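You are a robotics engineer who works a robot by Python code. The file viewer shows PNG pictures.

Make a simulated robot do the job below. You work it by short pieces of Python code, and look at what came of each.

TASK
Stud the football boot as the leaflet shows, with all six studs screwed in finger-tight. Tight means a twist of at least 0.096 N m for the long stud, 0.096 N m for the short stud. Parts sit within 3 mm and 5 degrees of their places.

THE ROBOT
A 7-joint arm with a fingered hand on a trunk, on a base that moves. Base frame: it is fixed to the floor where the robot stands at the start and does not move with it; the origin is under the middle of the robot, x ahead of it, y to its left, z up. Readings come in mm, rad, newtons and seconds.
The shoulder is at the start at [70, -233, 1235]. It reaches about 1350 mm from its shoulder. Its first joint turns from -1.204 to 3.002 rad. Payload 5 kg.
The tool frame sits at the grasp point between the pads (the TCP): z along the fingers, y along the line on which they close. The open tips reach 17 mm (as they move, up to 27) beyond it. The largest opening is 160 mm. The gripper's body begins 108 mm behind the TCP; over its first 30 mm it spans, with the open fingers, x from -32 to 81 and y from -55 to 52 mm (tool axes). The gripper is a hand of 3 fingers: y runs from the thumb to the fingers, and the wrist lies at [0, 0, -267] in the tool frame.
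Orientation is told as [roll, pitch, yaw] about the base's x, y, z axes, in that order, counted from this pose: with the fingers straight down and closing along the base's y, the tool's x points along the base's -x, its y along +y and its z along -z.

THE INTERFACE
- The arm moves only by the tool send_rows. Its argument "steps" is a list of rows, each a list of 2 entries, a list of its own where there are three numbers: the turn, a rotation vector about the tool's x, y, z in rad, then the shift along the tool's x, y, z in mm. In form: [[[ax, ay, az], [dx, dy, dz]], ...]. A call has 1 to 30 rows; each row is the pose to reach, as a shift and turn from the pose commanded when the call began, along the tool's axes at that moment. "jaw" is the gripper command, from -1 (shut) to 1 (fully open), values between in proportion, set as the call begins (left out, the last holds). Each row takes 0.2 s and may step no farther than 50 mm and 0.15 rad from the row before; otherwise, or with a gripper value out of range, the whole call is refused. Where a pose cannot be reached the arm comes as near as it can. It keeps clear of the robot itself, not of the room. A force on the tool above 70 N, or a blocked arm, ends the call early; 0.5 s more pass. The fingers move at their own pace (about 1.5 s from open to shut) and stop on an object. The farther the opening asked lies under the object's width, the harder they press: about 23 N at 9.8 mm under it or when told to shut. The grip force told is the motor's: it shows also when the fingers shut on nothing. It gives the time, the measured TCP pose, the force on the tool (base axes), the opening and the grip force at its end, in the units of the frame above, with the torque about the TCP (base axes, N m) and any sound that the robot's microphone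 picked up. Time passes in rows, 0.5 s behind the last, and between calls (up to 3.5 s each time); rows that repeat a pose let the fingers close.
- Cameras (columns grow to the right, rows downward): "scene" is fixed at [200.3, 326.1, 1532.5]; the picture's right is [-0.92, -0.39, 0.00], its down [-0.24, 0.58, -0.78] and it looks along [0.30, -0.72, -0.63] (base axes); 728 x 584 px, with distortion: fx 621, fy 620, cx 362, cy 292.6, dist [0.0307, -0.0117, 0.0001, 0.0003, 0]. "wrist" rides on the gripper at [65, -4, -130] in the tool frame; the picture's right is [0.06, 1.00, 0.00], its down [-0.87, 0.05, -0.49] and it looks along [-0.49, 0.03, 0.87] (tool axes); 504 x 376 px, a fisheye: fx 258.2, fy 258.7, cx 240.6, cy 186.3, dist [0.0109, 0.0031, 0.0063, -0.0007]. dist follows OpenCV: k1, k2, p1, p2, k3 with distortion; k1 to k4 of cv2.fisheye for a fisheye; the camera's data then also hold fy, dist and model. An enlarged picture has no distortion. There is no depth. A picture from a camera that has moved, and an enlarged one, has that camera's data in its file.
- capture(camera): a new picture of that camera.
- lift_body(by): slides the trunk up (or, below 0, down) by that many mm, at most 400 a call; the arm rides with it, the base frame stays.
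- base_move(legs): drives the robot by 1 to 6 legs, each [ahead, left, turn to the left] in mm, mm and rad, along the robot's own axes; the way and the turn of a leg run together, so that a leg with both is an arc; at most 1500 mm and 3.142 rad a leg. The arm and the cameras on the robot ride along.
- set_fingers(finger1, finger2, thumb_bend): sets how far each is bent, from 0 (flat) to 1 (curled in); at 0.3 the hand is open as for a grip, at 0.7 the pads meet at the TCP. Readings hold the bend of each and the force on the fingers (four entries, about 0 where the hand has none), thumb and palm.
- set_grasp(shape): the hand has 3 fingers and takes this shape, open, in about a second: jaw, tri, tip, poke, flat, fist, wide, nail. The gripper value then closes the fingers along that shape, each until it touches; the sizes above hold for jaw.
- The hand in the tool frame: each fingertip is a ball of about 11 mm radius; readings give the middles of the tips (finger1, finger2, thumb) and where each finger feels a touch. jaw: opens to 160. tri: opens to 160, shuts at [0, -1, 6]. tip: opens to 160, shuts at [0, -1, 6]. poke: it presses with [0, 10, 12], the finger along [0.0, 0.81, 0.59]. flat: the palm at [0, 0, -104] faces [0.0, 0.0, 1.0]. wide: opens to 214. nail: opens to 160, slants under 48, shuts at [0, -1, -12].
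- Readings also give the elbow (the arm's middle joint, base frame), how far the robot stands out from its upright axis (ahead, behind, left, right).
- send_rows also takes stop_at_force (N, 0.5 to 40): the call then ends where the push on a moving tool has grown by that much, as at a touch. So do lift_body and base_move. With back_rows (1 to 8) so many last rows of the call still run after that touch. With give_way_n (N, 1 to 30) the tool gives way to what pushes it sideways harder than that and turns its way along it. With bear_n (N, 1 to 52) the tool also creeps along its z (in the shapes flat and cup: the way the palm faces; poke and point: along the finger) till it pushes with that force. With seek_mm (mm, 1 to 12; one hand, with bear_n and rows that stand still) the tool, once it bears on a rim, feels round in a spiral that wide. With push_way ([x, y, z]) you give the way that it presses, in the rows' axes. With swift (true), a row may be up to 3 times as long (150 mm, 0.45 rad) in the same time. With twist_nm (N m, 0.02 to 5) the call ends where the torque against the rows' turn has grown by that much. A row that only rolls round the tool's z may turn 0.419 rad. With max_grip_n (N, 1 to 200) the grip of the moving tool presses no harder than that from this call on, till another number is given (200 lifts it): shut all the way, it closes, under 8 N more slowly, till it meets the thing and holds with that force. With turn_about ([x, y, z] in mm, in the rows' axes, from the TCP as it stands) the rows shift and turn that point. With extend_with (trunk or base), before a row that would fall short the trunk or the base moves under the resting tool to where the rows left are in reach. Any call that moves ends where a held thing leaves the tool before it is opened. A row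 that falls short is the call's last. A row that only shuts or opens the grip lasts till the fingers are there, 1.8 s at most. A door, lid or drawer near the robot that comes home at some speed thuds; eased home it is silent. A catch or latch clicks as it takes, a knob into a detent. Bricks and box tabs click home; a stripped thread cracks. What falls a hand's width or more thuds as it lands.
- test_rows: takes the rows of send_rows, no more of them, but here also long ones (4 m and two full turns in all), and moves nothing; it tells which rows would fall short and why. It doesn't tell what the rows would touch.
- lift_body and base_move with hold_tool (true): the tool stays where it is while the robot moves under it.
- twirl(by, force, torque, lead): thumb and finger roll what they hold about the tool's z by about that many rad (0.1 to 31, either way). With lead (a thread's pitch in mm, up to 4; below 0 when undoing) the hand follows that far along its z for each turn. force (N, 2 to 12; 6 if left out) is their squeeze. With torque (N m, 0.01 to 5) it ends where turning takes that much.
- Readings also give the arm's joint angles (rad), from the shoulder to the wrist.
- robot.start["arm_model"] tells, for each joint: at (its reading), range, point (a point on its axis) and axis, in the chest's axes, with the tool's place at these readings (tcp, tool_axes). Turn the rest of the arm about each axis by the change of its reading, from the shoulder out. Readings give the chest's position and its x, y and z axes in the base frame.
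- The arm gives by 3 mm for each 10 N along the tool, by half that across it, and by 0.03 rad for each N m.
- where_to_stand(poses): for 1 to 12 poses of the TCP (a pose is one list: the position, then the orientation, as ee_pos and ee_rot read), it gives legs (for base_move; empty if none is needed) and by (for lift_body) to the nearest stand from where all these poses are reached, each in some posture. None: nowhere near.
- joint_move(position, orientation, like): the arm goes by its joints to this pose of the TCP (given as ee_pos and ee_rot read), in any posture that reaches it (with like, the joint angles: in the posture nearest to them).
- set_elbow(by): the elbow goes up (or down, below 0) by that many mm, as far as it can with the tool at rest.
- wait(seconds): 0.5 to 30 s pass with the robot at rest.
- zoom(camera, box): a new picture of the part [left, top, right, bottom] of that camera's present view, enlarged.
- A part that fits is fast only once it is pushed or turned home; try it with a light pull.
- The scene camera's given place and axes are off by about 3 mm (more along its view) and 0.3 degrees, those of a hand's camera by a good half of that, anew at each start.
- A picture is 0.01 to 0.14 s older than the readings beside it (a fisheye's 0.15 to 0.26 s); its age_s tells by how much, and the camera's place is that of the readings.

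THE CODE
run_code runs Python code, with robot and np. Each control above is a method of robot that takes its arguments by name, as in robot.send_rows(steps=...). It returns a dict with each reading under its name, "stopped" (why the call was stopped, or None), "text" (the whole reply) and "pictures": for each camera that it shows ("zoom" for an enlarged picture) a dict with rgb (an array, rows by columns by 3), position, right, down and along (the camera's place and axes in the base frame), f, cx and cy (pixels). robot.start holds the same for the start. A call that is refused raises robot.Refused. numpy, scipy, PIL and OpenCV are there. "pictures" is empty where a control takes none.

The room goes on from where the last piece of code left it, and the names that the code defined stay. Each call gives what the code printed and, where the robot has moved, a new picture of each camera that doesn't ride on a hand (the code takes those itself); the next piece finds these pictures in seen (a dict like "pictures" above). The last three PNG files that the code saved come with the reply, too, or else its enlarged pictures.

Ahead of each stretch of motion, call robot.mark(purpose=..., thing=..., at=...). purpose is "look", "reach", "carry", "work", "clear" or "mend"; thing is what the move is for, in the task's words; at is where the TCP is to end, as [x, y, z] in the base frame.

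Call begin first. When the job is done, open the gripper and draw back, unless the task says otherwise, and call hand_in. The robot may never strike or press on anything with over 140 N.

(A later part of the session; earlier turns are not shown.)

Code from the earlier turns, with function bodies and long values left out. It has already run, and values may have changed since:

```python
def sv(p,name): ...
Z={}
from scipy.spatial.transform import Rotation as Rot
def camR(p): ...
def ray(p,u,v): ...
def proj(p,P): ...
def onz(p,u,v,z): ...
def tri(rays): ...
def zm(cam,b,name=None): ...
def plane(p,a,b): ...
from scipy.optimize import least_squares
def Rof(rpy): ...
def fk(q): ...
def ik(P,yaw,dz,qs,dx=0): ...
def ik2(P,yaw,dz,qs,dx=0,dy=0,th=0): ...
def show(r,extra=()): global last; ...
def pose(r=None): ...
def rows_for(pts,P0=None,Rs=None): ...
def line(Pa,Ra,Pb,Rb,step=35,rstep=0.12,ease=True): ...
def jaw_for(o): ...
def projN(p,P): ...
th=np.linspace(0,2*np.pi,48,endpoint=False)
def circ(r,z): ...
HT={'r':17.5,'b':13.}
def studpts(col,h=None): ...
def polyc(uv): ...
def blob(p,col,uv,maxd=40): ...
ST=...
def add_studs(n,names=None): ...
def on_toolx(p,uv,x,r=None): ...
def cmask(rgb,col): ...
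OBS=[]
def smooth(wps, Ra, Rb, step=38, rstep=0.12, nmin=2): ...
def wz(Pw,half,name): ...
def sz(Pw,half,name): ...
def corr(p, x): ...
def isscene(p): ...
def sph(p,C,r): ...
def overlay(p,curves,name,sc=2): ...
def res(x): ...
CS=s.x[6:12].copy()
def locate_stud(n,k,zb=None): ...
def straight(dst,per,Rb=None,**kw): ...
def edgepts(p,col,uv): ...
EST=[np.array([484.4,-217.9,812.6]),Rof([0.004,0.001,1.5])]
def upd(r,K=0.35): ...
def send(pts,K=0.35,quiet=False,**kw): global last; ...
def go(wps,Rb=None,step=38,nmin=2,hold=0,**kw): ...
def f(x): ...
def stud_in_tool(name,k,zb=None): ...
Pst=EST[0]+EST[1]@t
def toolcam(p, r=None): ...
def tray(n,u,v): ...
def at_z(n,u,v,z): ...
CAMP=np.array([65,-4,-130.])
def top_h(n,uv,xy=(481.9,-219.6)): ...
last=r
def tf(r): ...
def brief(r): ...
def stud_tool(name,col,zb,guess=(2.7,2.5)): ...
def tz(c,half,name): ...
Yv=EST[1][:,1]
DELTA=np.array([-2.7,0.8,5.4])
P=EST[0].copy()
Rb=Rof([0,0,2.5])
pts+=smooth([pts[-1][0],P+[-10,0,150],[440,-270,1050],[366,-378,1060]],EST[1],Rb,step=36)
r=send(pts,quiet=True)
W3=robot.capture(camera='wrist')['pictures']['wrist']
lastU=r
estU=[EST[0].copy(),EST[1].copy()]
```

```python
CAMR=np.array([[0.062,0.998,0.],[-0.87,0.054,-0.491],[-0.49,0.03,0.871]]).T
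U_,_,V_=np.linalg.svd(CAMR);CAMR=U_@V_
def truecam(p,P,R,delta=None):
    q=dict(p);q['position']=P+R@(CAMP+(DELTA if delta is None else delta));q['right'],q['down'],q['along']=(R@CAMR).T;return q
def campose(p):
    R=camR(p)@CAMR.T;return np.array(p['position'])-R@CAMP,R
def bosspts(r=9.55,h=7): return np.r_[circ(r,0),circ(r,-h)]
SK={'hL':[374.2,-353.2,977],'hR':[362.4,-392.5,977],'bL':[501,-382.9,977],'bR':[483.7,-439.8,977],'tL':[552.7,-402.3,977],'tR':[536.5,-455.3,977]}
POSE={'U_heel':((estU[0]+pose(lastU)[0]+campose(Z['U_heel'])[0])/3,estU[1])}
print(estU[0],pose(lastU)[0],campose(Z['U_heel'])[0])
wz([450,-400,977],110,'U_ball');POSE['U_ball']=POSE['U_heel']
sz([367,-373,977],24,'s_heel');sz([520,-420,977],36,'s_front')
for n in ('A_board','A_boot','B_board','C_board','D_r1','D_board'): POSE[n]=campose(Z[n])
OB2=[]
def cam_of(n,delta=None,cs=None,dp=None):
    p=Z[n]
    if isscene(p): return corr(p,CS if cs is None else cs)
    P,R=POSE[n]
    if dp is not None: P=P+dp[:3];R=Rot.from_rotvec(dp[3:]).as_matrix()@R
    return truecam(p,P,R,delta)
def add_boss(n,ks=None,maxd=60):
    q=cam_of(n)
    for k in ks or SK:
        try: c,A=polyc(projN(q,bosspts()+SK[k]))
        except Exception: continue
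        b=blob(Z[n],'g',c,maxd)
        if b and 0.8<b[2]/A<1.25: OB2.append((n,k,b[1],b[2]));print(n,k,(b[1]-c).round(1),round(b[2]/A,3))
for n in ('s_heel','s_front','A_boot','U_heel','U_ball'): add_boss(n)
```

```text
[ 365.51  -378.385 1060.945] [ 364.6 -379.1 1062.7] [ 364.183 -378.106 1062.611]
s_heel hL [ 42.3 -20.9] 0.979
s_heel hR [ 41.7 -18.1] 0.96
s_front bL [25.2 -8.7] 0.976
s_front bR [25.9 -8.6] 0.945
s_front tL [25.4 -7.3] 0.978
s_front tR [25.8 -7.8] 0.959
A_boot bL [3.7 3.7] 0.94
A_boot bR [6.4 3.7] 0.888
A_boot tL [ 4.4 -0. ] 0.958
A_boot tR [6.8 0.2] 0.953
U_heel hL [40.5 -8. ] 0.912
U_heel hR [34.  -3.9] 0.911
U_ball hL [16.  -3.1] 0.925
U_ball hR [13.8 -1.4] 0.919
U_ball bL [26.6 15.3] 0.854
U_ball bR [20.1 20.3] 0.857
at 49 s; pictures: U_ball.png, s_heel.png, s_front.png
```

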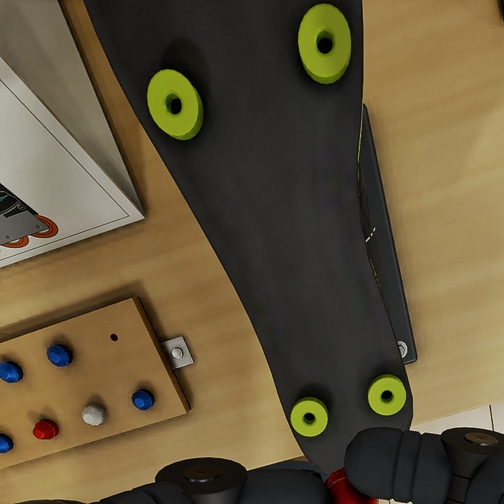

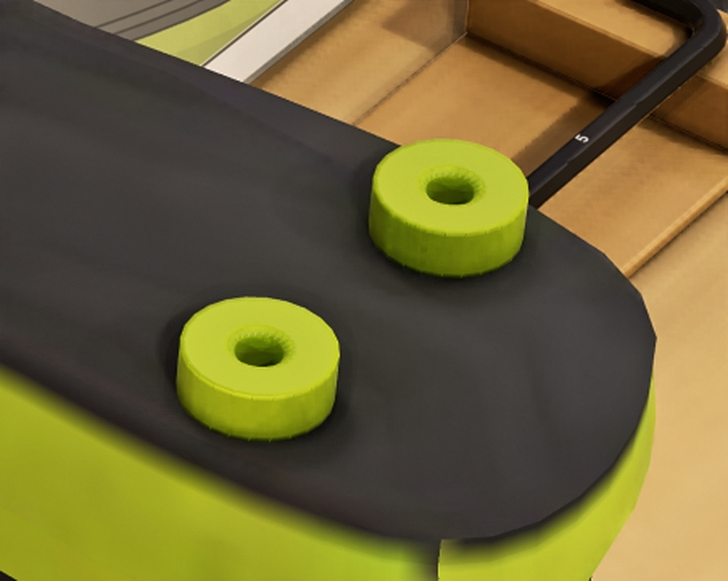

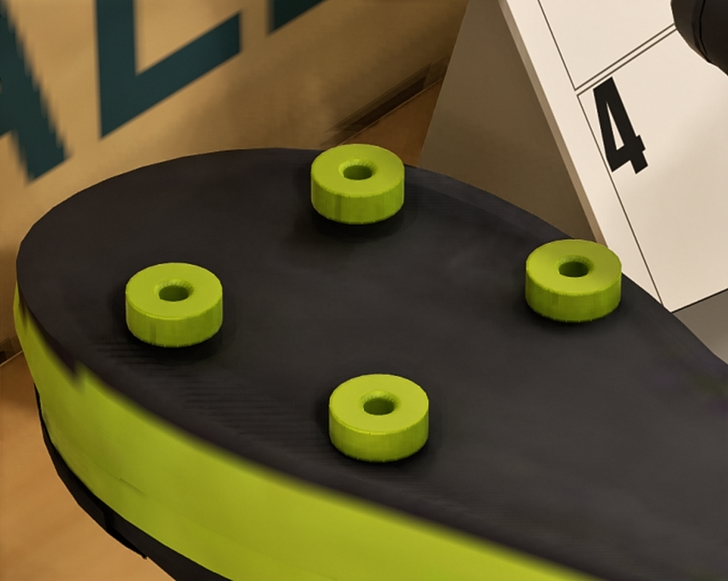

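```python
ZB=793.7
GROUP={'A_board':'A','A_boot':'A','B_board':'B','C_board':'C','D_r1':'D','D_board':'D','U_heel':'U','U_ball':'U'}
def BA(show_res=False):
    global DELTA,CS,DP,RB
    gs=sorted(set(GROUP.values()));ks=list(SK);ns=list(ST)
    def unpack(x):
        i=0
        def take(n):
            nonlocal i;i+=n;return x[i-n:i]
        return take(3),take(6),take(2),take(2*len(ks)).reshape(-1,2),take(2*len(ns)).reshape(-1,2),take(6*len(gs)).reshape(-1,6)
    def res(x):
        de,cs,(zs,rb),K,S,dp=unpack(x);out=[]
        cams={n:cam_of(n,de,cs,dp[gs.index(GROUP[n])]*[1,1,1,1e-3,1e-3,1e-3] if n in GROUP else None) if not isscene(Z[n]) else corr(Z[n],cs*[1,1,1,1e-3,1e-3,1e-3]) for n in set([o[0] for o in OBS]+[o[0] for o in OB2])}
        for n,k,uv in OBS:
            q=cams[n];Pk=np.r_[S[ns.index(k)],ZB];c,_=polyc(projN(q,studpts(k[0])+Pk));d=np.linalg.norm(Pk-q['position'])
            out+=list((c-uv)*d/q['f']/(0.2+d*0.0004))
        for n,k,uv,A in OB2:
            q=cams[n];Pk=np.r_[K[ks.index(k)],zs];c,A2=polyc(projN(q,bosspts(rb)+Pk));d=np.linalg.norm(Pk-q['position'])
            out+=list((c-uv)*d/q['f']/(0.12+d*0.0004))+[np.log(A2/A)/0.03]
        return np.r_[out,(de-[-2.7,0.8,5.4])/1.2,cs[:3]/4,cs[3:]/6,(dp[:,:3]/0.9).ravel(),(dp[:,3:]/3.).ravel()]
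    x0=np.r_[DELTA,CS*[1,1,1,1e3,1e3,1e3],SK['hL'][2],9.5,np.array([SK[k][:2] for k in ks]).ravel(),np.array([ST[k][:2] for k in ns]).ravel(),np.zeros(6*len(gs))]
    s=least_squares(res,x0,max_nfev=15,diff_step=None)
    de,cs,(zs,rb),K,S,dp=unpack(s.x)
    DELTA=de.copy();CS=cs*[1,1,1,1e-3,1e-3,1e-3];RB=rb;DP=dict(zip(gs,dp*[1,1,1,1e-3,1e-3,1e-3]))
    for k,v in zip(ks,K): SK[k]=[v[0],v[1],zs]
    for k,v in zip(ns,S): ST[k]=list(v)
    print('delta',de,'cs',cs,'zs',zs,'rb',rb,'rms',np.sqrt(np.mean(s.fun**2)),'max',abs(s.fun).max())
    print({k:np.round(v,1).tolist() for k,v in SK.items()});print({k:np.round(v,1).tolist() for k,v in ST.items()});print(dict(zip(gs,dp.round(1).tolist())))
BA()
```

```text
delta [-1.122 -0.113  3.806] cs [ 0.817  1.823  3.693 -4.685  3.675 -0.336] zs 970.1044840887655 rb 9.441730575021694 rms 0.40435827612999653 max 1.638843552154778
{'hL': [371.3, -358.8, 970.1], 'hR': [359.0, -397.9, 970.1], 'bL': [498.0, -387.0, 970.1], 'bR': [480.4, -444.1, 970.1], 'tL': [549.6, -405.8, 970.1], 'tR': [533.1, -458.9, 970.1]}
{'r1': [481.7, -216.7], 'b1': [496.3, -169.1], 'b2': [511.0, -121.5], 'b3': [429.9, -200.8], 'r2': [459.6, -105.6], 'b4': [474.2, -57.8]}
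{'A': [-0.7, 0.2, 0.0, 2.1, 2.7, 0.3], 'B': [0.3, -0.2, -0.3, -1.4, -1.3, -0.5], 'C': [-0.1, 0.6, 0.5, 2.1, 0.1, 0.4], 'D': [0.3, -0.6, 0.3, 0.7, 0.3, -0.4], 'U': [0.1, 0.1, 0.3, 0.4, -1.1, -0.4]}
at 49 s; pictures: none, as the robot has not moved
```

```python
SOFF=np.array([0,2.3,0.])
def tcp_for(sock,z,R,off=None): return np.r_[sock[0],sock[1],z]-R@(SOFF if off is None else off)
Y0=3.55;Rb=Rof([0,0,Y0])
tg=tcp_for(SK['hR'],985,Rb)
robot.mark(purpose='carry',thing='first long (red) stud',at=[float(x) for x in tcp_for(SK['hR'],975,Rb)])
r=go([tcp_for(SK['hR'],1010,Rb),tg],Rb=Rb,step=14,hold=1,quiet=True);brief(r);print(r['ee_rot'],r['joint angles'],EST[0])
tz([18,-12,5],65,'V_heel');sz(np.array(SK['hR'])+[0,0,12],25,'Vs')
POSE['V_heel']=((EST[0]+campose(Z['V_heel'])[0])/2,EST[1].copy())
q=cam_of('V_heel');overlay(q,[projN(q,bosspts(RB)+SK[k]) for k in ('hL','hR')],'V_o.png')
```

```text
52.1 None pos [357.7, -394.7, 983.3] Ftool [ 0.75 -0.22  0.21] open 3.5 grip 9.8 [4.2, 4.0, 0.0, 0.0, 5.5, 0.1] 
  tips [[15.2, 9.6, -12.2], [-15.2, 10.5, -11.9], [0.0, -15.1, -13.8]] touch [[7.6, 5.6, -8.9], [-7.4, 5.3, -8.9], [0.6, -5.5, -10.3]]
[-0.004, 0.007, -2.74] [0.091, 2.286, -0.033, 2.208, -1.145, 0.593, -2.815] [ 357.974 -395.399  984.405]
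at 52 s; pictures: scene, V_heel.png, Vs.png, V_o.png
```

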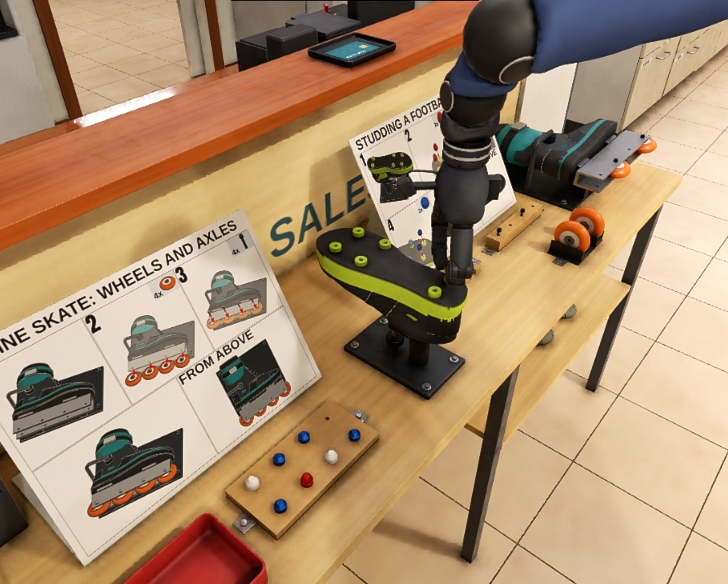

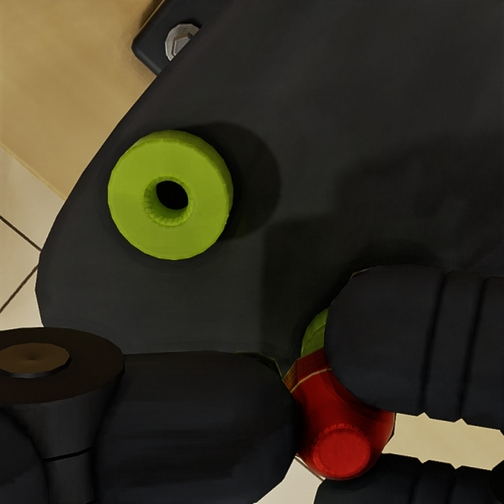

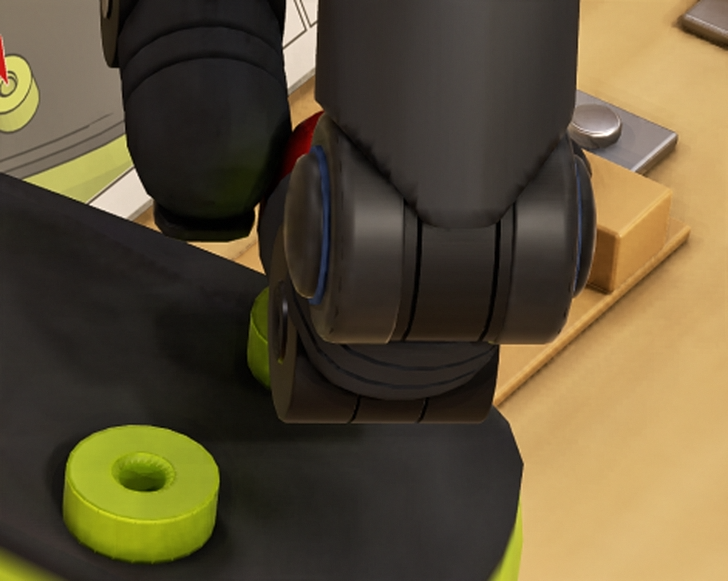

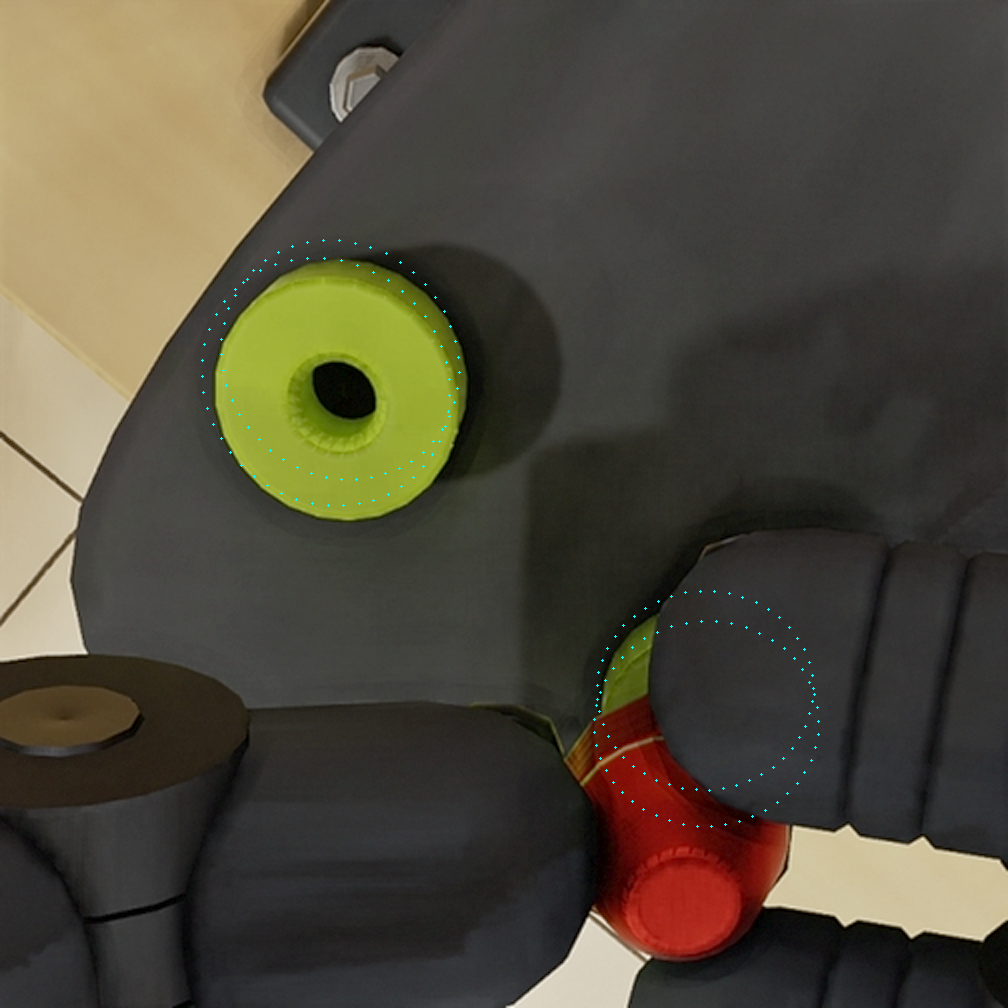

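```python
GROUP['V_heel']='V';add_boss('V_heel',['hL']);BA()
def hcam(n): return truecam(Z[n],np.zeros(3),np.eye(3))
def stud_model(col,x):
    Rs=Rot.from_rotvec([x[3],x[4],0]).as_matrix()
    return lambda pts: (np.asarray(pts,float)*[1,1,-1])@Rs.T+x[:3]
def dcurve(c,pts):
    a=c;b=np.roll(c,-1,0);out=[]
    for p in pts:
        t=np.clip(((p-a)*(b-a)).sum(1)/((b-a)**2).sum(1),0,1);out.append(np.linalg.norm(a+(b-a)*t[:,None]-p,axis=1).min())
    return np.array(out)
def fit_held(n,col,top,edge,base,zb=-1.3,out=None):
    q=hcam(n)
    def f(x):
        M=stud_model(col,x)
        return np.r_[projN(q,M([[0,0,HT[col]]]))[0]-top,dcurve(projN(q,M(circ(8.35,7))),np.array(edge,float)),dcurve(projN(q,M(circ(8.65,0))),np.array(base,float)),(x[2]-zb)*3,x[3:]*10]
    s=least_squares(f,[0,2,zb,0,0]);M=stud_model(col,s.x)
    if out: overlay(q,[projN(q,M(np.r_[circ(8.35,7),circ(8.65,0),circ(4,HT[col])]))],out)
    return s.x,M([[0,0,-6.3]])[0],s.fun
x,tip,fn=fit_held('T_r1','r',(236,290),[(168,201),(192,181),(221,172.5),(308,245),(178,294),(215,325)],[(173,161),(157,186),(211,143)],out='o.png');print(x,tip,fn.round(1))
def boss_tool(n,guess,fixz=None):
    q=hcam(n);bp=bosspts(RB)*[1,1,-1]
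    c,A=polyc(projN(q,bp+guess));b=blob(Z[n],'g',c,60)
    def f(x):
        c,A=polyc(projN(q,bp+x));return np.r_[(c-b[1])/0.5,np.log(A/b[2])/0.012,(x[2]-guess[2])/(0.8)]
    return least_squares(f,guess).x
g=EST[1].T@(np.array(SK['hL'])-EST[0]);hl=boss_tool('V_heel',g);print(g,hl)
hr=hl+EST[1].T@(np.array(SK['hR'])-SK['hL']);print('hR in tool',hr)
```

```text
V_heel hL [4.8 8.9] 0.944
delta [-0.689 -0.032  3.706] cs [ 1.139  1.672  3.843 -4.635  3.702 -0.234] zs 969.9902976151402 rb 9.440608694846162 rms 0.40605874119951785 max 1.6759249973502133
{'hL': [371.0, -359.3, 970.0], 'hR': [358.8, -398.5, 970.0], 'bL': [497.9, -387.5, 970.0], 'bR': [480.2, -444.7, 970.0], 'tL': [549.5, -406.4, 970.0], 'tR': [533.0, -459.5, 970.0]}
{'r1': [481.5, -217.1], 'b1': [496.1, -169.5], 'b2': [510.8, -121.9], 'b3': [429.8, -201.2], 'r2': [459.4, -106.0], 'b4': [474.0, -58.2]}
{'A': [-0.5, 0.0, 0.1, 1.6, 2.4, 0.7], 'B': [0.3, -0.2, -0.3, -1.4, -1.3, -0.4], 'C': [-0.1, 0.6, 0.5, 2.1, 0.1, 0.4], 'D': [0.3, -0.6, 0.3, 0.6, 0.3, -0.3], 'U': [-0.3, -0.1, 0.2, 0.2, -0.6, -0.3], 'V': [0.4, 0.5, 0.1, 0.1, -0.1, -0.1]}
[ 0.396  0.334 -2.014  0.051 -0.087] [-0.15   0.011  4.254] [ 0.7  0.7  1.1  0.4  0.9  0.4  4.7  9.5  3.6  0.6  4.2 -2.1  0.5 -0.9]
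[ 26.217 -27.95   14.518] [ 25.2   -27.06   15.019]
hR in tool [-1.48   4.063 14.91 ]
at 52 s; pictures: o.png
```

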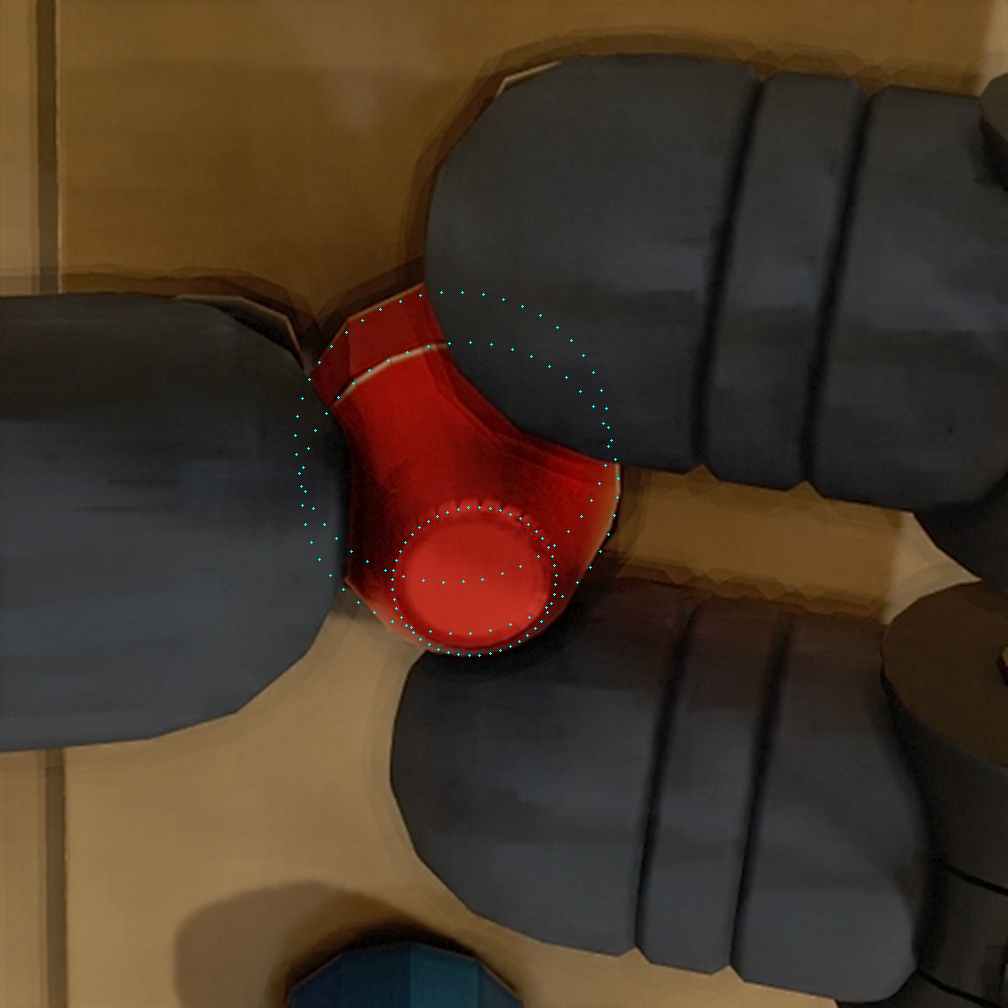

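```python
q=cam_of('Vs');P,R=EST
cur=[projN(q,bosspts(RB)+SK[k]) for k in ('hL','hR')]
for t in ([15.2,10,-12.2],[0,-15.1,-13.3]): cur.append(sph(q,P+R@np.array(t),9.8))
for x in (-13,13): cur.append(projN(q,P+(np.c_[np.full_like(th,x),-39+10.5*np.cos(th),-21+10.5*np.sin(th)])@R.T))
cur.append(projN(q,P+(studpts('r')*[1,1,-1]+[0,2.3,-1.3])@R.T))
overlay(q,cur,'o.png')
```

```text
at 52 s; pictures: o.png
```

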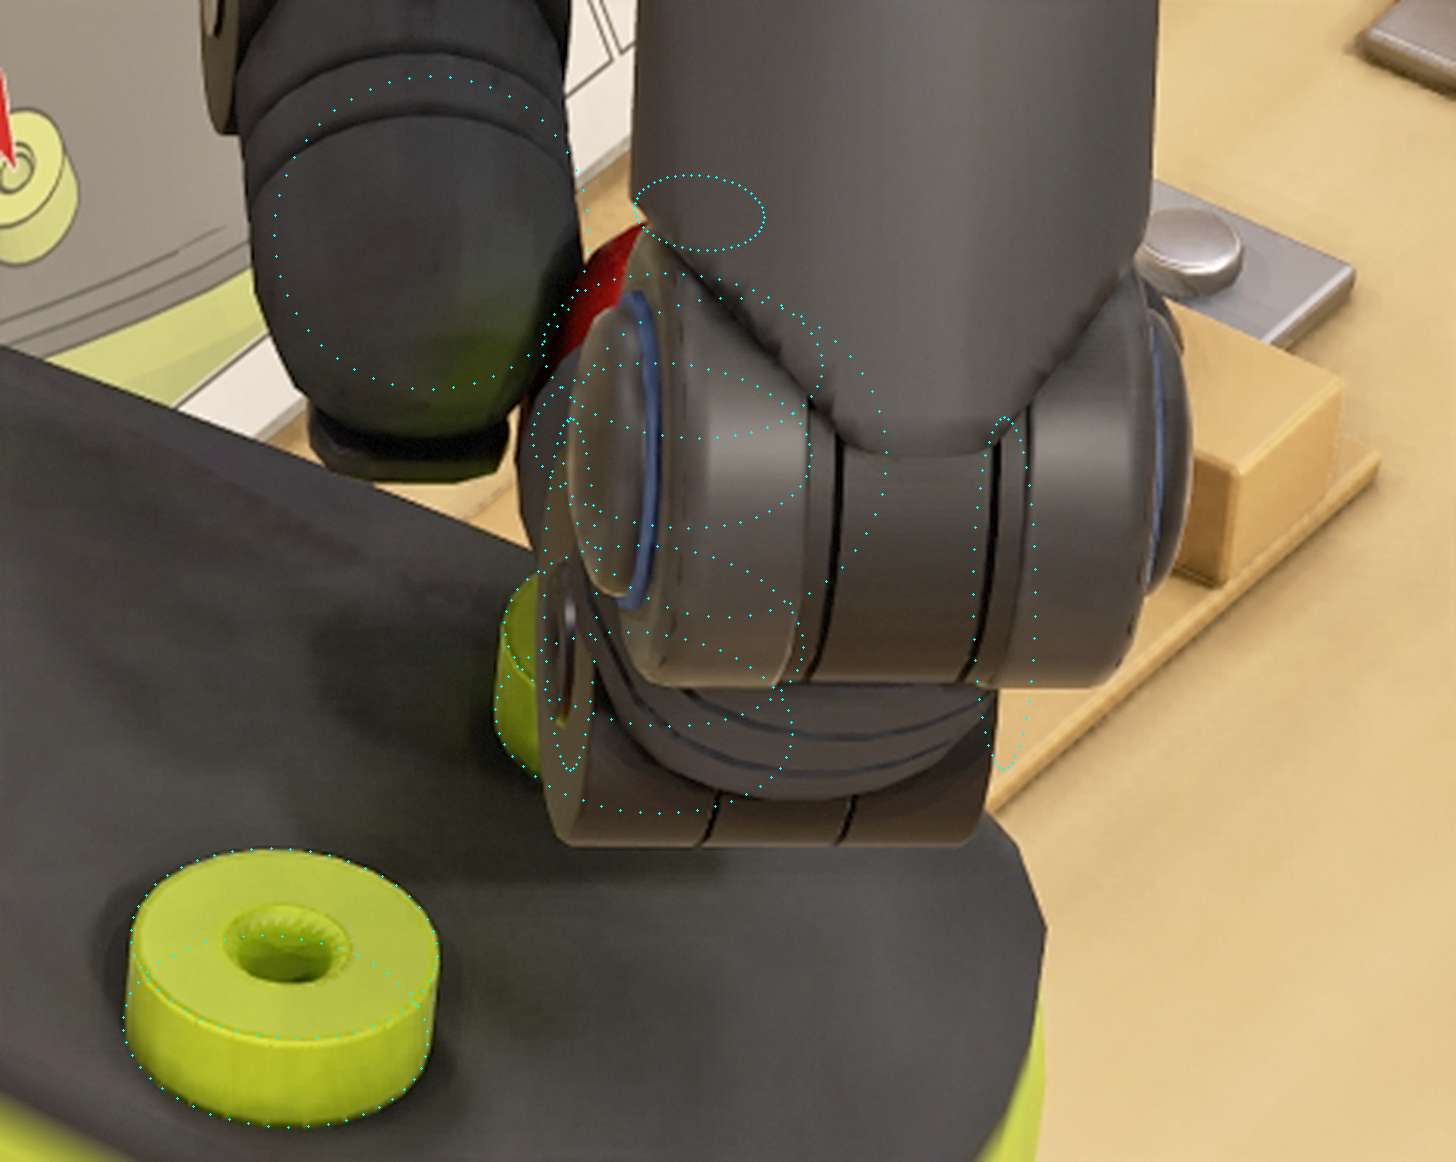

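```python
tg=EST[0]+EST[1]@np.array([-1.8,3.2,5.0]);P=EST[0].copy()
r=send([(P+(tg-P)*s,EST[1]) for s in (0.4,0.8,1,1)],K=0,quiet=True);brief(r);print(r['ee_rot'])
tz([18,-12,5],65,'V2');tz([4,0,-3],22,'V2z');sz(np.array(SK['hR'])+[0,0,12],25,'V2s')
g=hl-np.array([-1.8,3.2,5.0+0.8]);hl2=boss_tool('V2',g);print(g,hl2)
hr=hl2+EST[1].T@(np.array(SK['hR'])-SK['hL']);print('hR seen',hr-DELTA)
```

```text
53.0 None pos [356.3, -398.4, 980.3] Ftool [ 0.38 -0.38 -0.3 ] open 3.7 grip 9.7 [4.2, 4.1, 0.0, 0.0, 5.5, 0.0] 
  tips [[15.2, 9.6, -12.2], [-15.2, 10.5, -11.9], [0.0, -15.1, -13.8]] touch [[8.5, 5.7, -8.9], [-8.7, 4.9, -8.9], [0.5, -6.2, -9.8]]
[-0.004, 0.007, -2.74]
[ 27.    -30.26    9.219] [ 27.305 -30.989  10.573]
hR seen [1.314 0.166 6.758]
at 53 s; pictures: scene, V2.png, V2z.png, V2s.png
```

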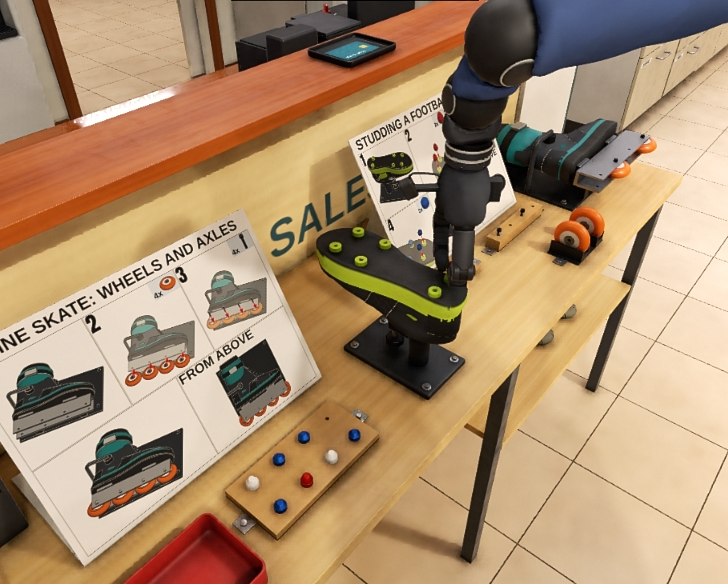

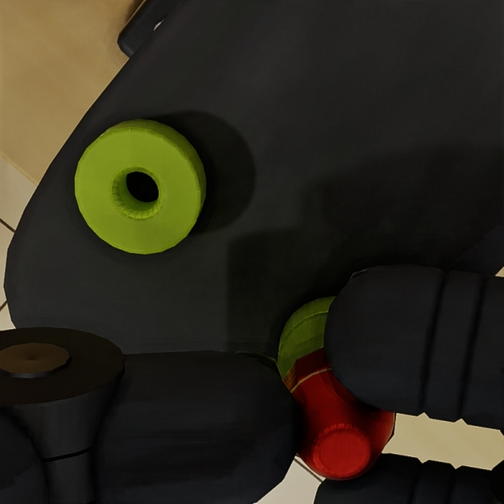

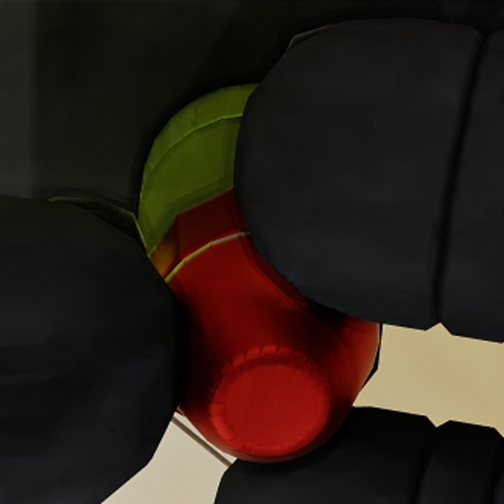

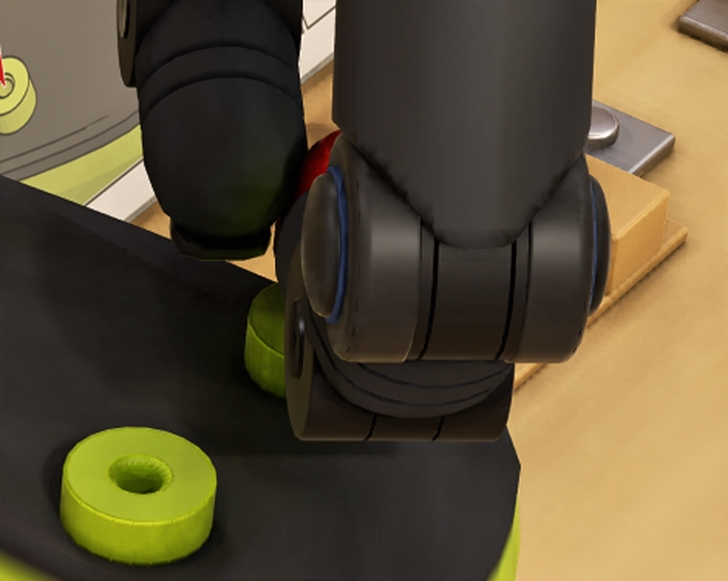

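```python
P=EST[0]+EST[1]@np.array([-0.3,-0.4,0]);R=EST[1].copy();zs=EST[0][2]
r=send([(P+[0,0,-d],R) for d in [1,2]+list(np.arange(2.7,12.5,0.7))],stop_at_force=2.5,quiet=True);brief(r);print(r['ee_rot'],r['ft_torque'],zs)
tz([18,-12,5],65,'V3');tz([4,0,-3],22,'V3z')
g=hl2.copy();g[2]=hl2[2]-(zs-r['ee_pos'][2]);hl3=boss_tool('V3',g);print(g,hl3)
hr=hl3+R.T@(np.array(SK['hR'])-SK['hL']);print('hR seen',hr-DELTA)
```

```text
54.5 stopped in row 5: the force on the tool changed by as much as was asked; the commanded pose now lies on the row's line, as far along as the tool got pos [357.4, -397.7, 976.3] Ftool [ 2.47 -2.75  0.73] open 1.4 grip 9.9 [8.0, 2.9, 0.1, 0.1, 7.9, 0.0] 
  tips [[15.8, 10.1, -11.7], [-14.8, 7.5, -13.3], [0.6, -14.5, -14.0]] touch [[9.8, 4.1, -4.5], [-7.2, 4.3, -8.5], [-0.7, -6.6, -5.9]]
[-0.004, 0.007, -2.74] [0.0, 0.03, 0.02] 979.3961417446767
[ 27.305 -30.989   7.477] [ 26.36  -30.624   7.774]
hR seen [0.369 0.531 3.959]
at 54 s; pictures: scene, V3.png, V3z.png
```

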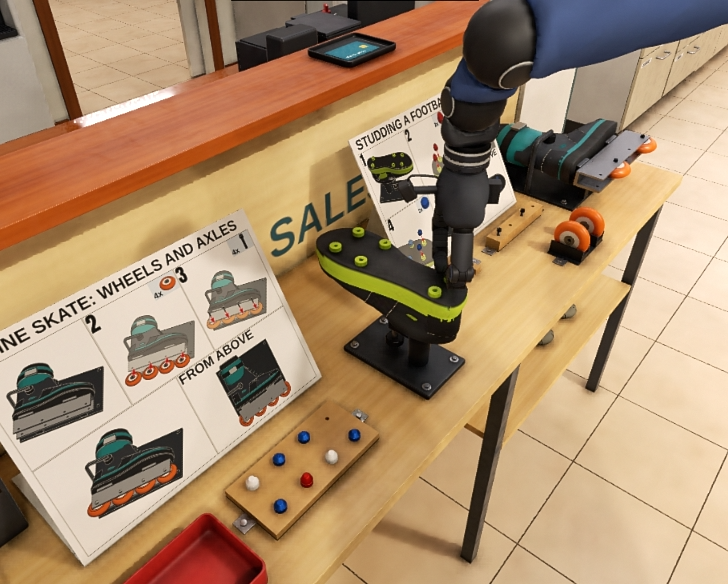

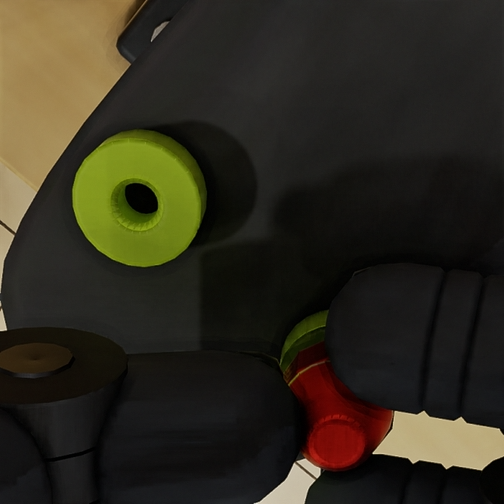

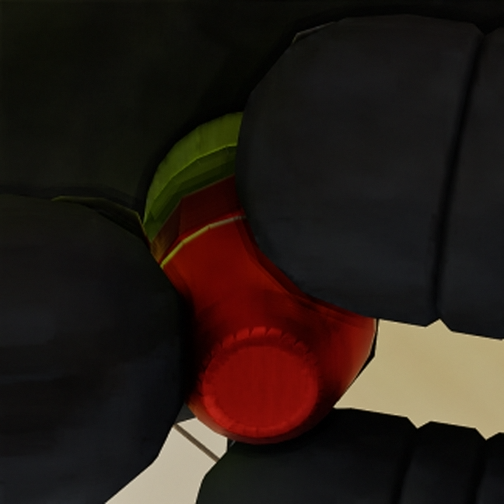

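```python
robot.mark(purpose='work',thing='first long (red) stud',at=[358,-397,975])
def yaw_of(R): 
    return np.arctan2(-R[0,1],R[1,1])
def turn_pts(P,R,ang,n,off,lead=0.8,dz=0,shift=(0,0,0)):
    C=P+R@np.array(off,float);out=[]
    for i in range(1,n+1):
        a=ang*i/n;Ri=R@Rot.from_rotvec([0,0,a]).as_matrix()
        out.append((C+R@np.array(shift,float)*min(1,i/2)-Ri@np.array(off,float)-[0,0,lead*a/2/np.pi+dz*min(1,i/2)],Ri))
    return out
EST[1]=Rof([0,0,3.545])
pts=turn_pts(EST[0],EST[1],1.4,10,[0,2.2,0],dz=0.8,shift=(0.9,-1.0,0))
r=send(pts+[pts[-1]]*2,K=0,quiet=True,twist_nm=0.12);brief(r);print(r['ee_rot'],r['ft_torque'],r['joint angles']);print([l for l in r['text'].split('\n') if 'sound' in l or 'click' in l])
tz([18,0,5],130,'X1');tz([4,0,-3],22,'X1z');sz(np.array(SK['hR'])+[0,0,12],25,'X1s')
```

```text
56.9 None pos [359.4, -398.2, 976.3] Ftool [-1.18 -3.53 -3.03] open 0.9 grip 10.1 [5.0, 3.7, 0.0, 0.1, 10.8, 0.1] 
  tips [[14.7, 9.3, -10.6], [-14.8, 7.5, -13.3], [-0.3, -14.7, -13.8]] touch [[7.8, 4.6, -5.5], [-7.0, 3.3, -9.0], [-0.7, -6.0, -6.2]]
[-0.006, 0.003, 2.153] [-0.02, -0.04, 0.0] [0.082, 2.234, -0.002, 2.206, -1.203, 0.562, -1.433]
[]
at 57 s; pictures: scene, X1.png, X1z.png, X1s.png
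```

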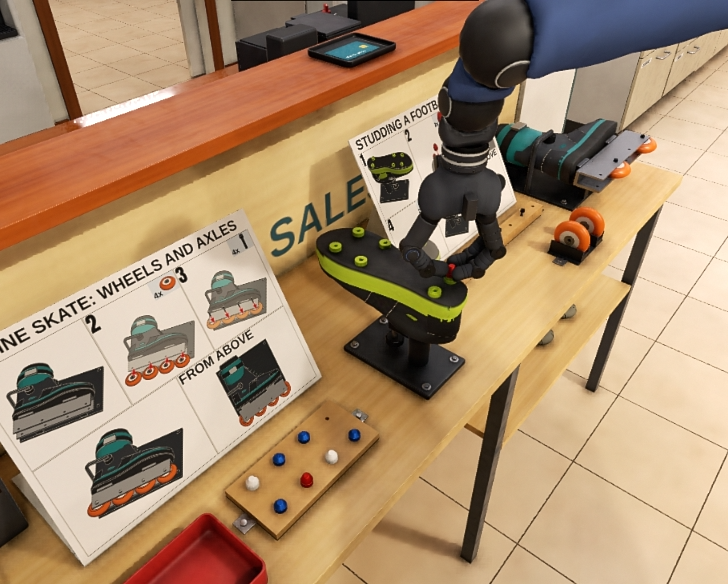

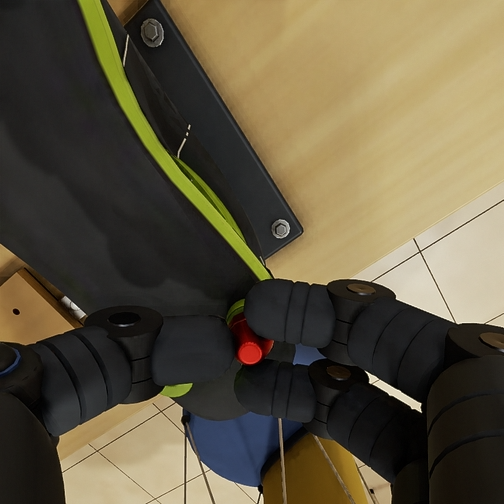

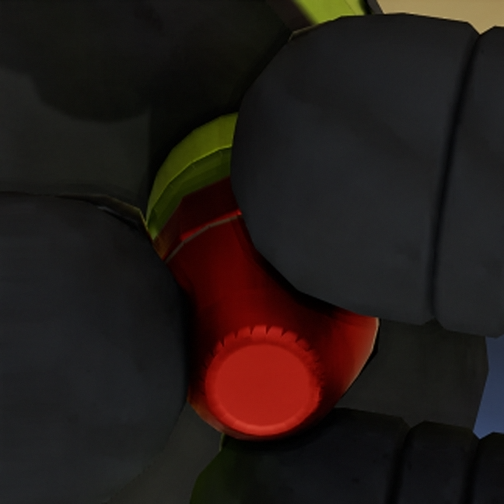

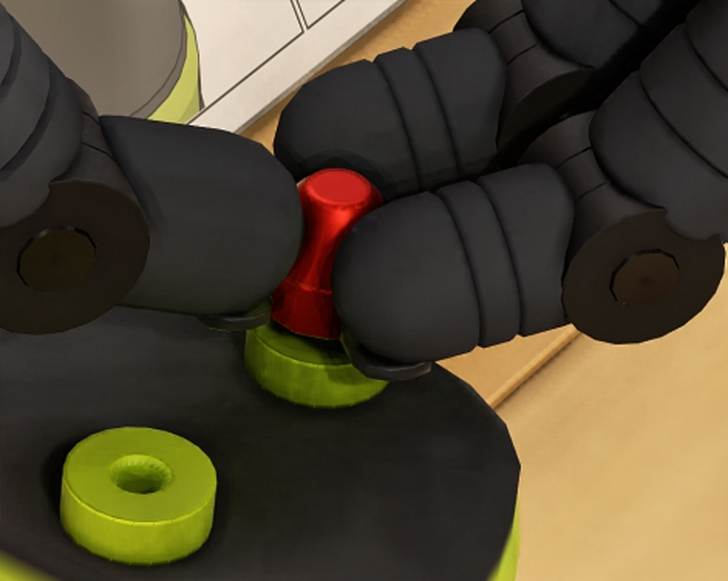

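```python
def roll_rows(ang,step=0.4,lead=0.,shift=(0,0,0)):
    n=int(np.ceil(abs(ang)/step))+1
    w=np.ones(n);w[0]=w[-1]=0.5;a=np.cumsum(w)/w.sum()*ang
    sh=np.array(shift,float)
    return [[[0.,0.,float(x)],[float(v) for v in sh*min(1,(i+1)/2)+[0,0,lead*x/2/np.pi]]] for i,x in enumerate(a)]
def after(r):
    global last
    last=r;P,R=pose(r);EST[0]=P;EST[1]=R
def info(r):
    brief(r);print('  rot',r['ee_rot'],'tq',r['ft_torque'],'q',r['joint angles'],[l for l in r['text'].split('\n') if any(w in l for w in('sound','click','crack','thud'))])
rows=roll_rows(4.2,0.3,lead=0.8,shift=(-0.5,-1.4,-0.5))
try:
    r=robot.send_rows(steps=rows+[rows[-1]]*2,turn_about=[0.5,2.6,0],twist_nm=0.12);after(r);info(r)
    tz([4,0,-3],22,'X2z');sz(np.array(SK['hR'])+[0,0,12],25,'X2s');tz([18,-12,5],65,'X2')
except robot.Refused as e: print('refused',e)
```

```text
60.6 None pos [356.7, -397.9, 976.3] Ftool [-0.48  2.52 -1.95] open 0.0 grip 10.1 [9.3, 5.9, 0.1, 0.0, 6.4, 0.0] 
  tips [[14.7, 8.3, -12.1], [-15.8, 5.9, -14.2], [0.0, -14.1, -13.5]] touch [[8.9, 5.3, -7.6], [-6.9, 6.2, -10.1], [0.7, -4.7, -4.7]]
  rot [0.001, 0.002, -2.051] tq [0.01, 0.02, 0.04] q [0.091, 2.238, -0.009, 2.21, -1.204, 0.571, 2.766] []
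at 61 s; pictures: scene, X2z.png, X2s.png, X2.png
```

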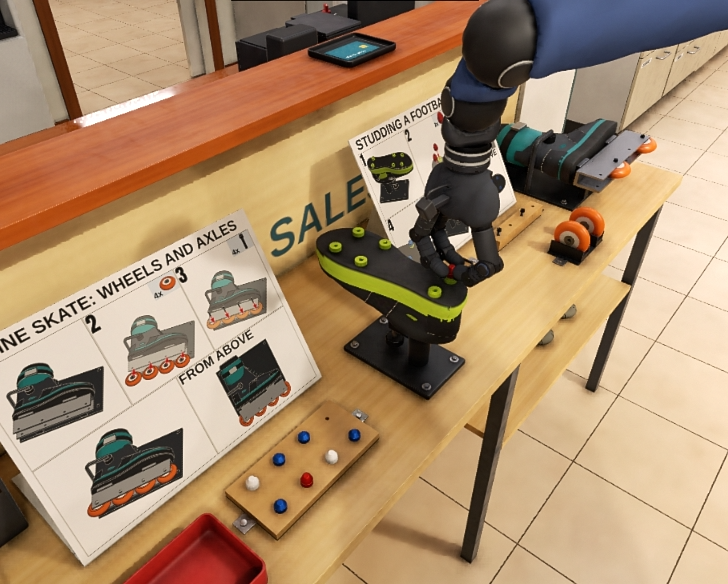

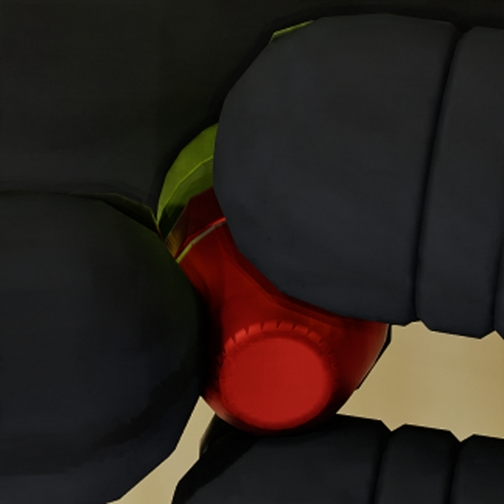

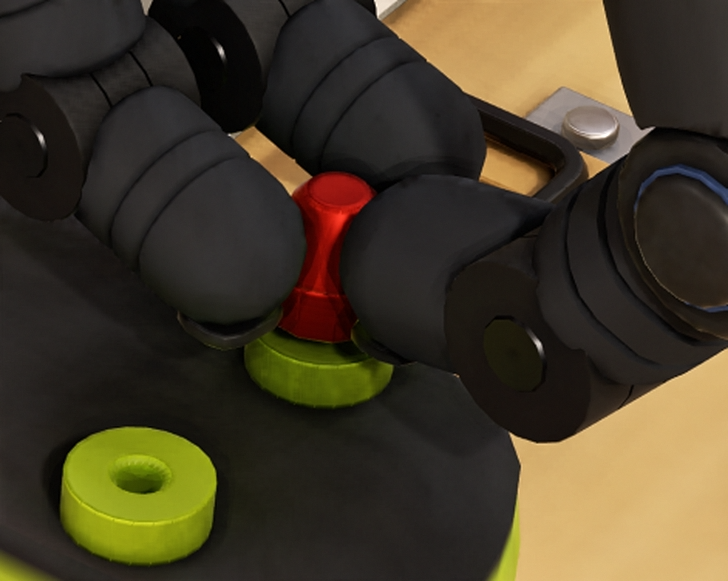

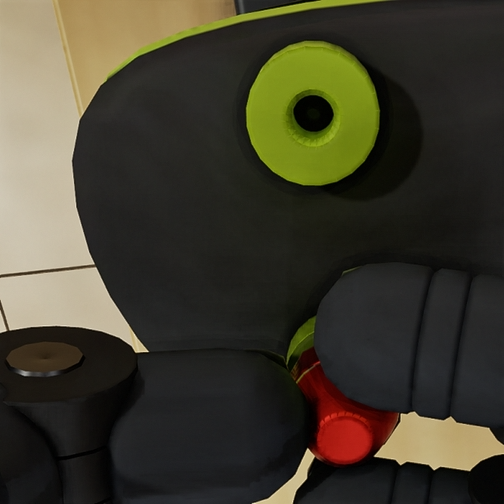

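```python
DELTA=np.array([-2.3,1.4,5.4])
def htrue(n,u,v,z):
    o,d=ray(hcam(n),u,v);return o+d*(z-o[2])/d[2]
c=htrue('X2z',277,383,1.4-18);print(c)
sh=[c[0],c[1]+0.8,-20]
rows=[[[0,0,0],[0,0.8,0]]]*2
n=roll_rows(-5.6,0.4)
for i,rw in enumerate(n): rows.append([rw[0],[float(sh[0]*min(1,(i+1)/2)),float(0.8+(sh[1]-0.8)*min(1,(i+1)/2)),float(sh[2]*min(1,(i+1)/6))]])
r=robot.send_rows(steps=rows,jaw=jaw_for(26));after(r);info(r)
tz([8,0,10],45,'X3');sz(np.array(SK['hR'])+[0,0,12],25,'X3s')
r=robot.set_grasp(shape='tip');after(r)
tz([8,0,10],45,'X4');sz(np.array(SK['hR'])+[0,0,12],25,'X4s')
```

```text
[  1.433   3.033 -16.6  ]
Traceback (most recent call last):
  File "code52", line 10, in <module>
    r=robot.send_rows(steps=rows,jaw=jaw_for(26));after(r);info(r)
Refused: row 3 steps farther than a row can; nothing moved
at 61 s; pictures: scene
```

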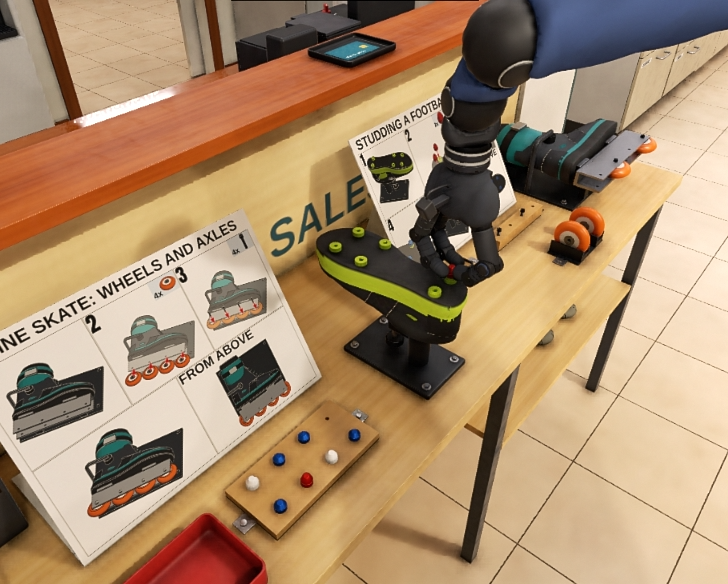

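```python
def rows_shift_then_roll(ang,shift,nshift=3,still=2,pre=(0,0,0)):
    rows=[[[0.,0.,0.],[float(v) for v in pre]]]*still;sh=np.array(shift,float);pre=np.array(pre,float);sg=np.sign(ang);a=0
    for i in range(nshift):
        a+=sg*min(0.145,0.07*(i+1));rows.append([[0.,0.,float(a)],[float(v) for v in pre+(sh-pre)*(i+1)/nshift]])
    rem=ang-a;n=int(np.ceil(abs(rem)/0.41+0.5));w=np.ones(n);w[-1]=0.5
    for x in np.cumsum(w)/w.sum()*rem: rows.append([[0.,0.,float(a+x)],[float(v) for v in sh]])
    return rows
r=robot.send_rows(steps=rows_shift_then_roll(-5.6,sh,pre=(0,0.8,0)),jaw=jaw_for(26));after(r);info(r)
tz([8,0,10],45,'X3');sz(np.array(SK['hR'])+[0,0,12],25,'X3s')
r=robot.set_grasp(shape='tip');after(r)
tz([8,0,10],45,'X4');sz(np.array(SK['hR'])+[0,0,12],25,'X4s')
```

```text
66.0 None pos [360.5, -398.2, 997.5] Ftool [-0.15 -0.39 -1.3 ] open 26.0 grip 0.0 [0.0, 0.0, 0.0, 0.0, 0.0, 0.1] 
  tips [[15.3, 23.9, -12.4], [-15.5, 24.6, -11.9], [-0.2, -24.9, -12.3]] touch None
  rot [0.001, 0.003, -2.737] tq [-0.01, 0.03, 0.03] q [0.084, 2.438, -0.141, 2.199, -0.963, 0.649, -2.808] []
at 67 s; pictures: scene, X3s.png, X4.png, X4s.png
```

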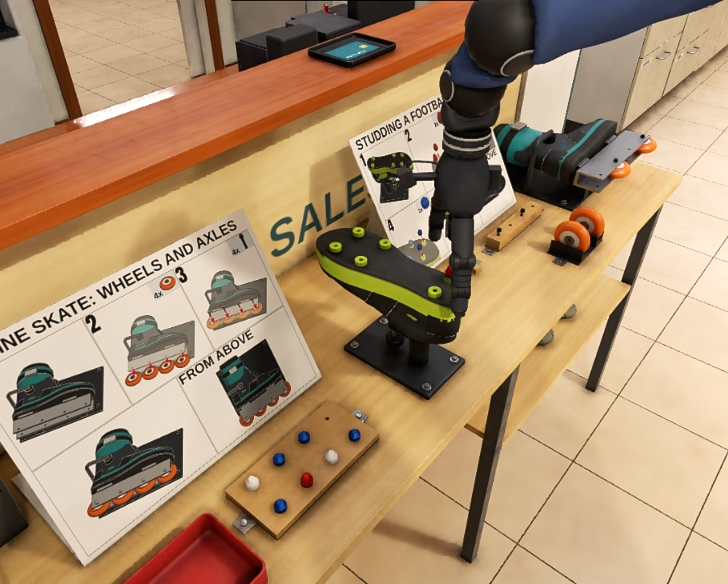

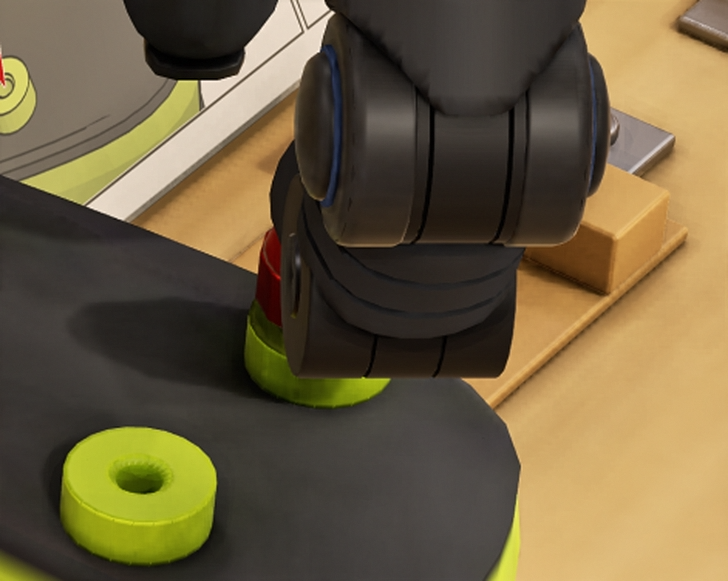

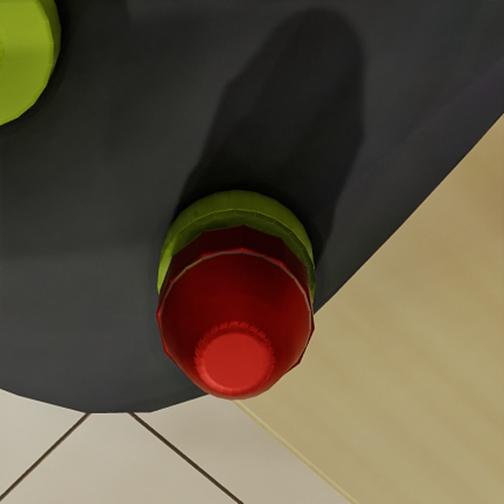

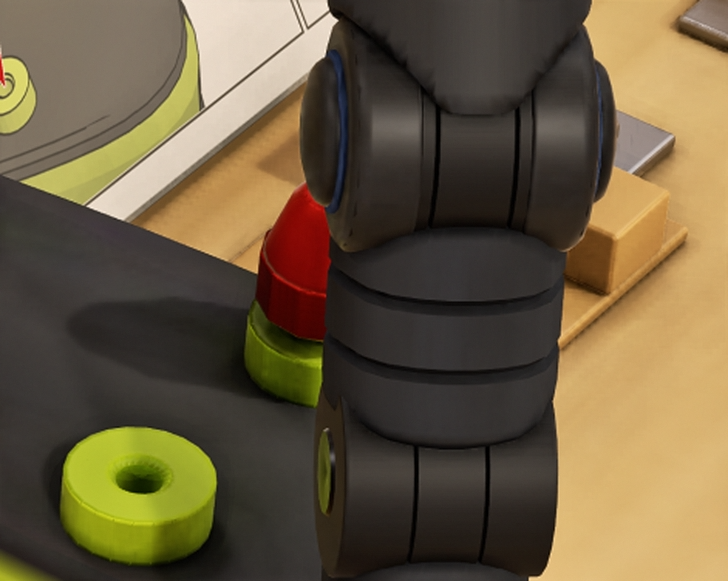

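```python
def stud_true(name,col,zb,guess=(0,0)):
    p=hcam(name);sp=studpts(col)*[1,1,-1]
    c,A=polyc(projN(p,sp+[*guess,zb]));b=blob(Z[name],col,c,80)
    x=least_squares(lambda x: polyc(projN(p,sp+[x[0],x[1],zb]))[0]-b[1],guess).x
    return x,b[2]/A
c,a=stud_true('X4','r',21.8);print(c,a,htrue('X4',233,361,21.8-18), stud_true('Q_r1','r',-1.6,(0,3)))
```

```text
[-1.973  0.009] 0.9073252783960698 [-0.925 -0.155  3.8  ] (array([0.906, 3.175]), np.float64(0.9412186847565486))
at 67 s; pictures: none, as the robot has not moved
```

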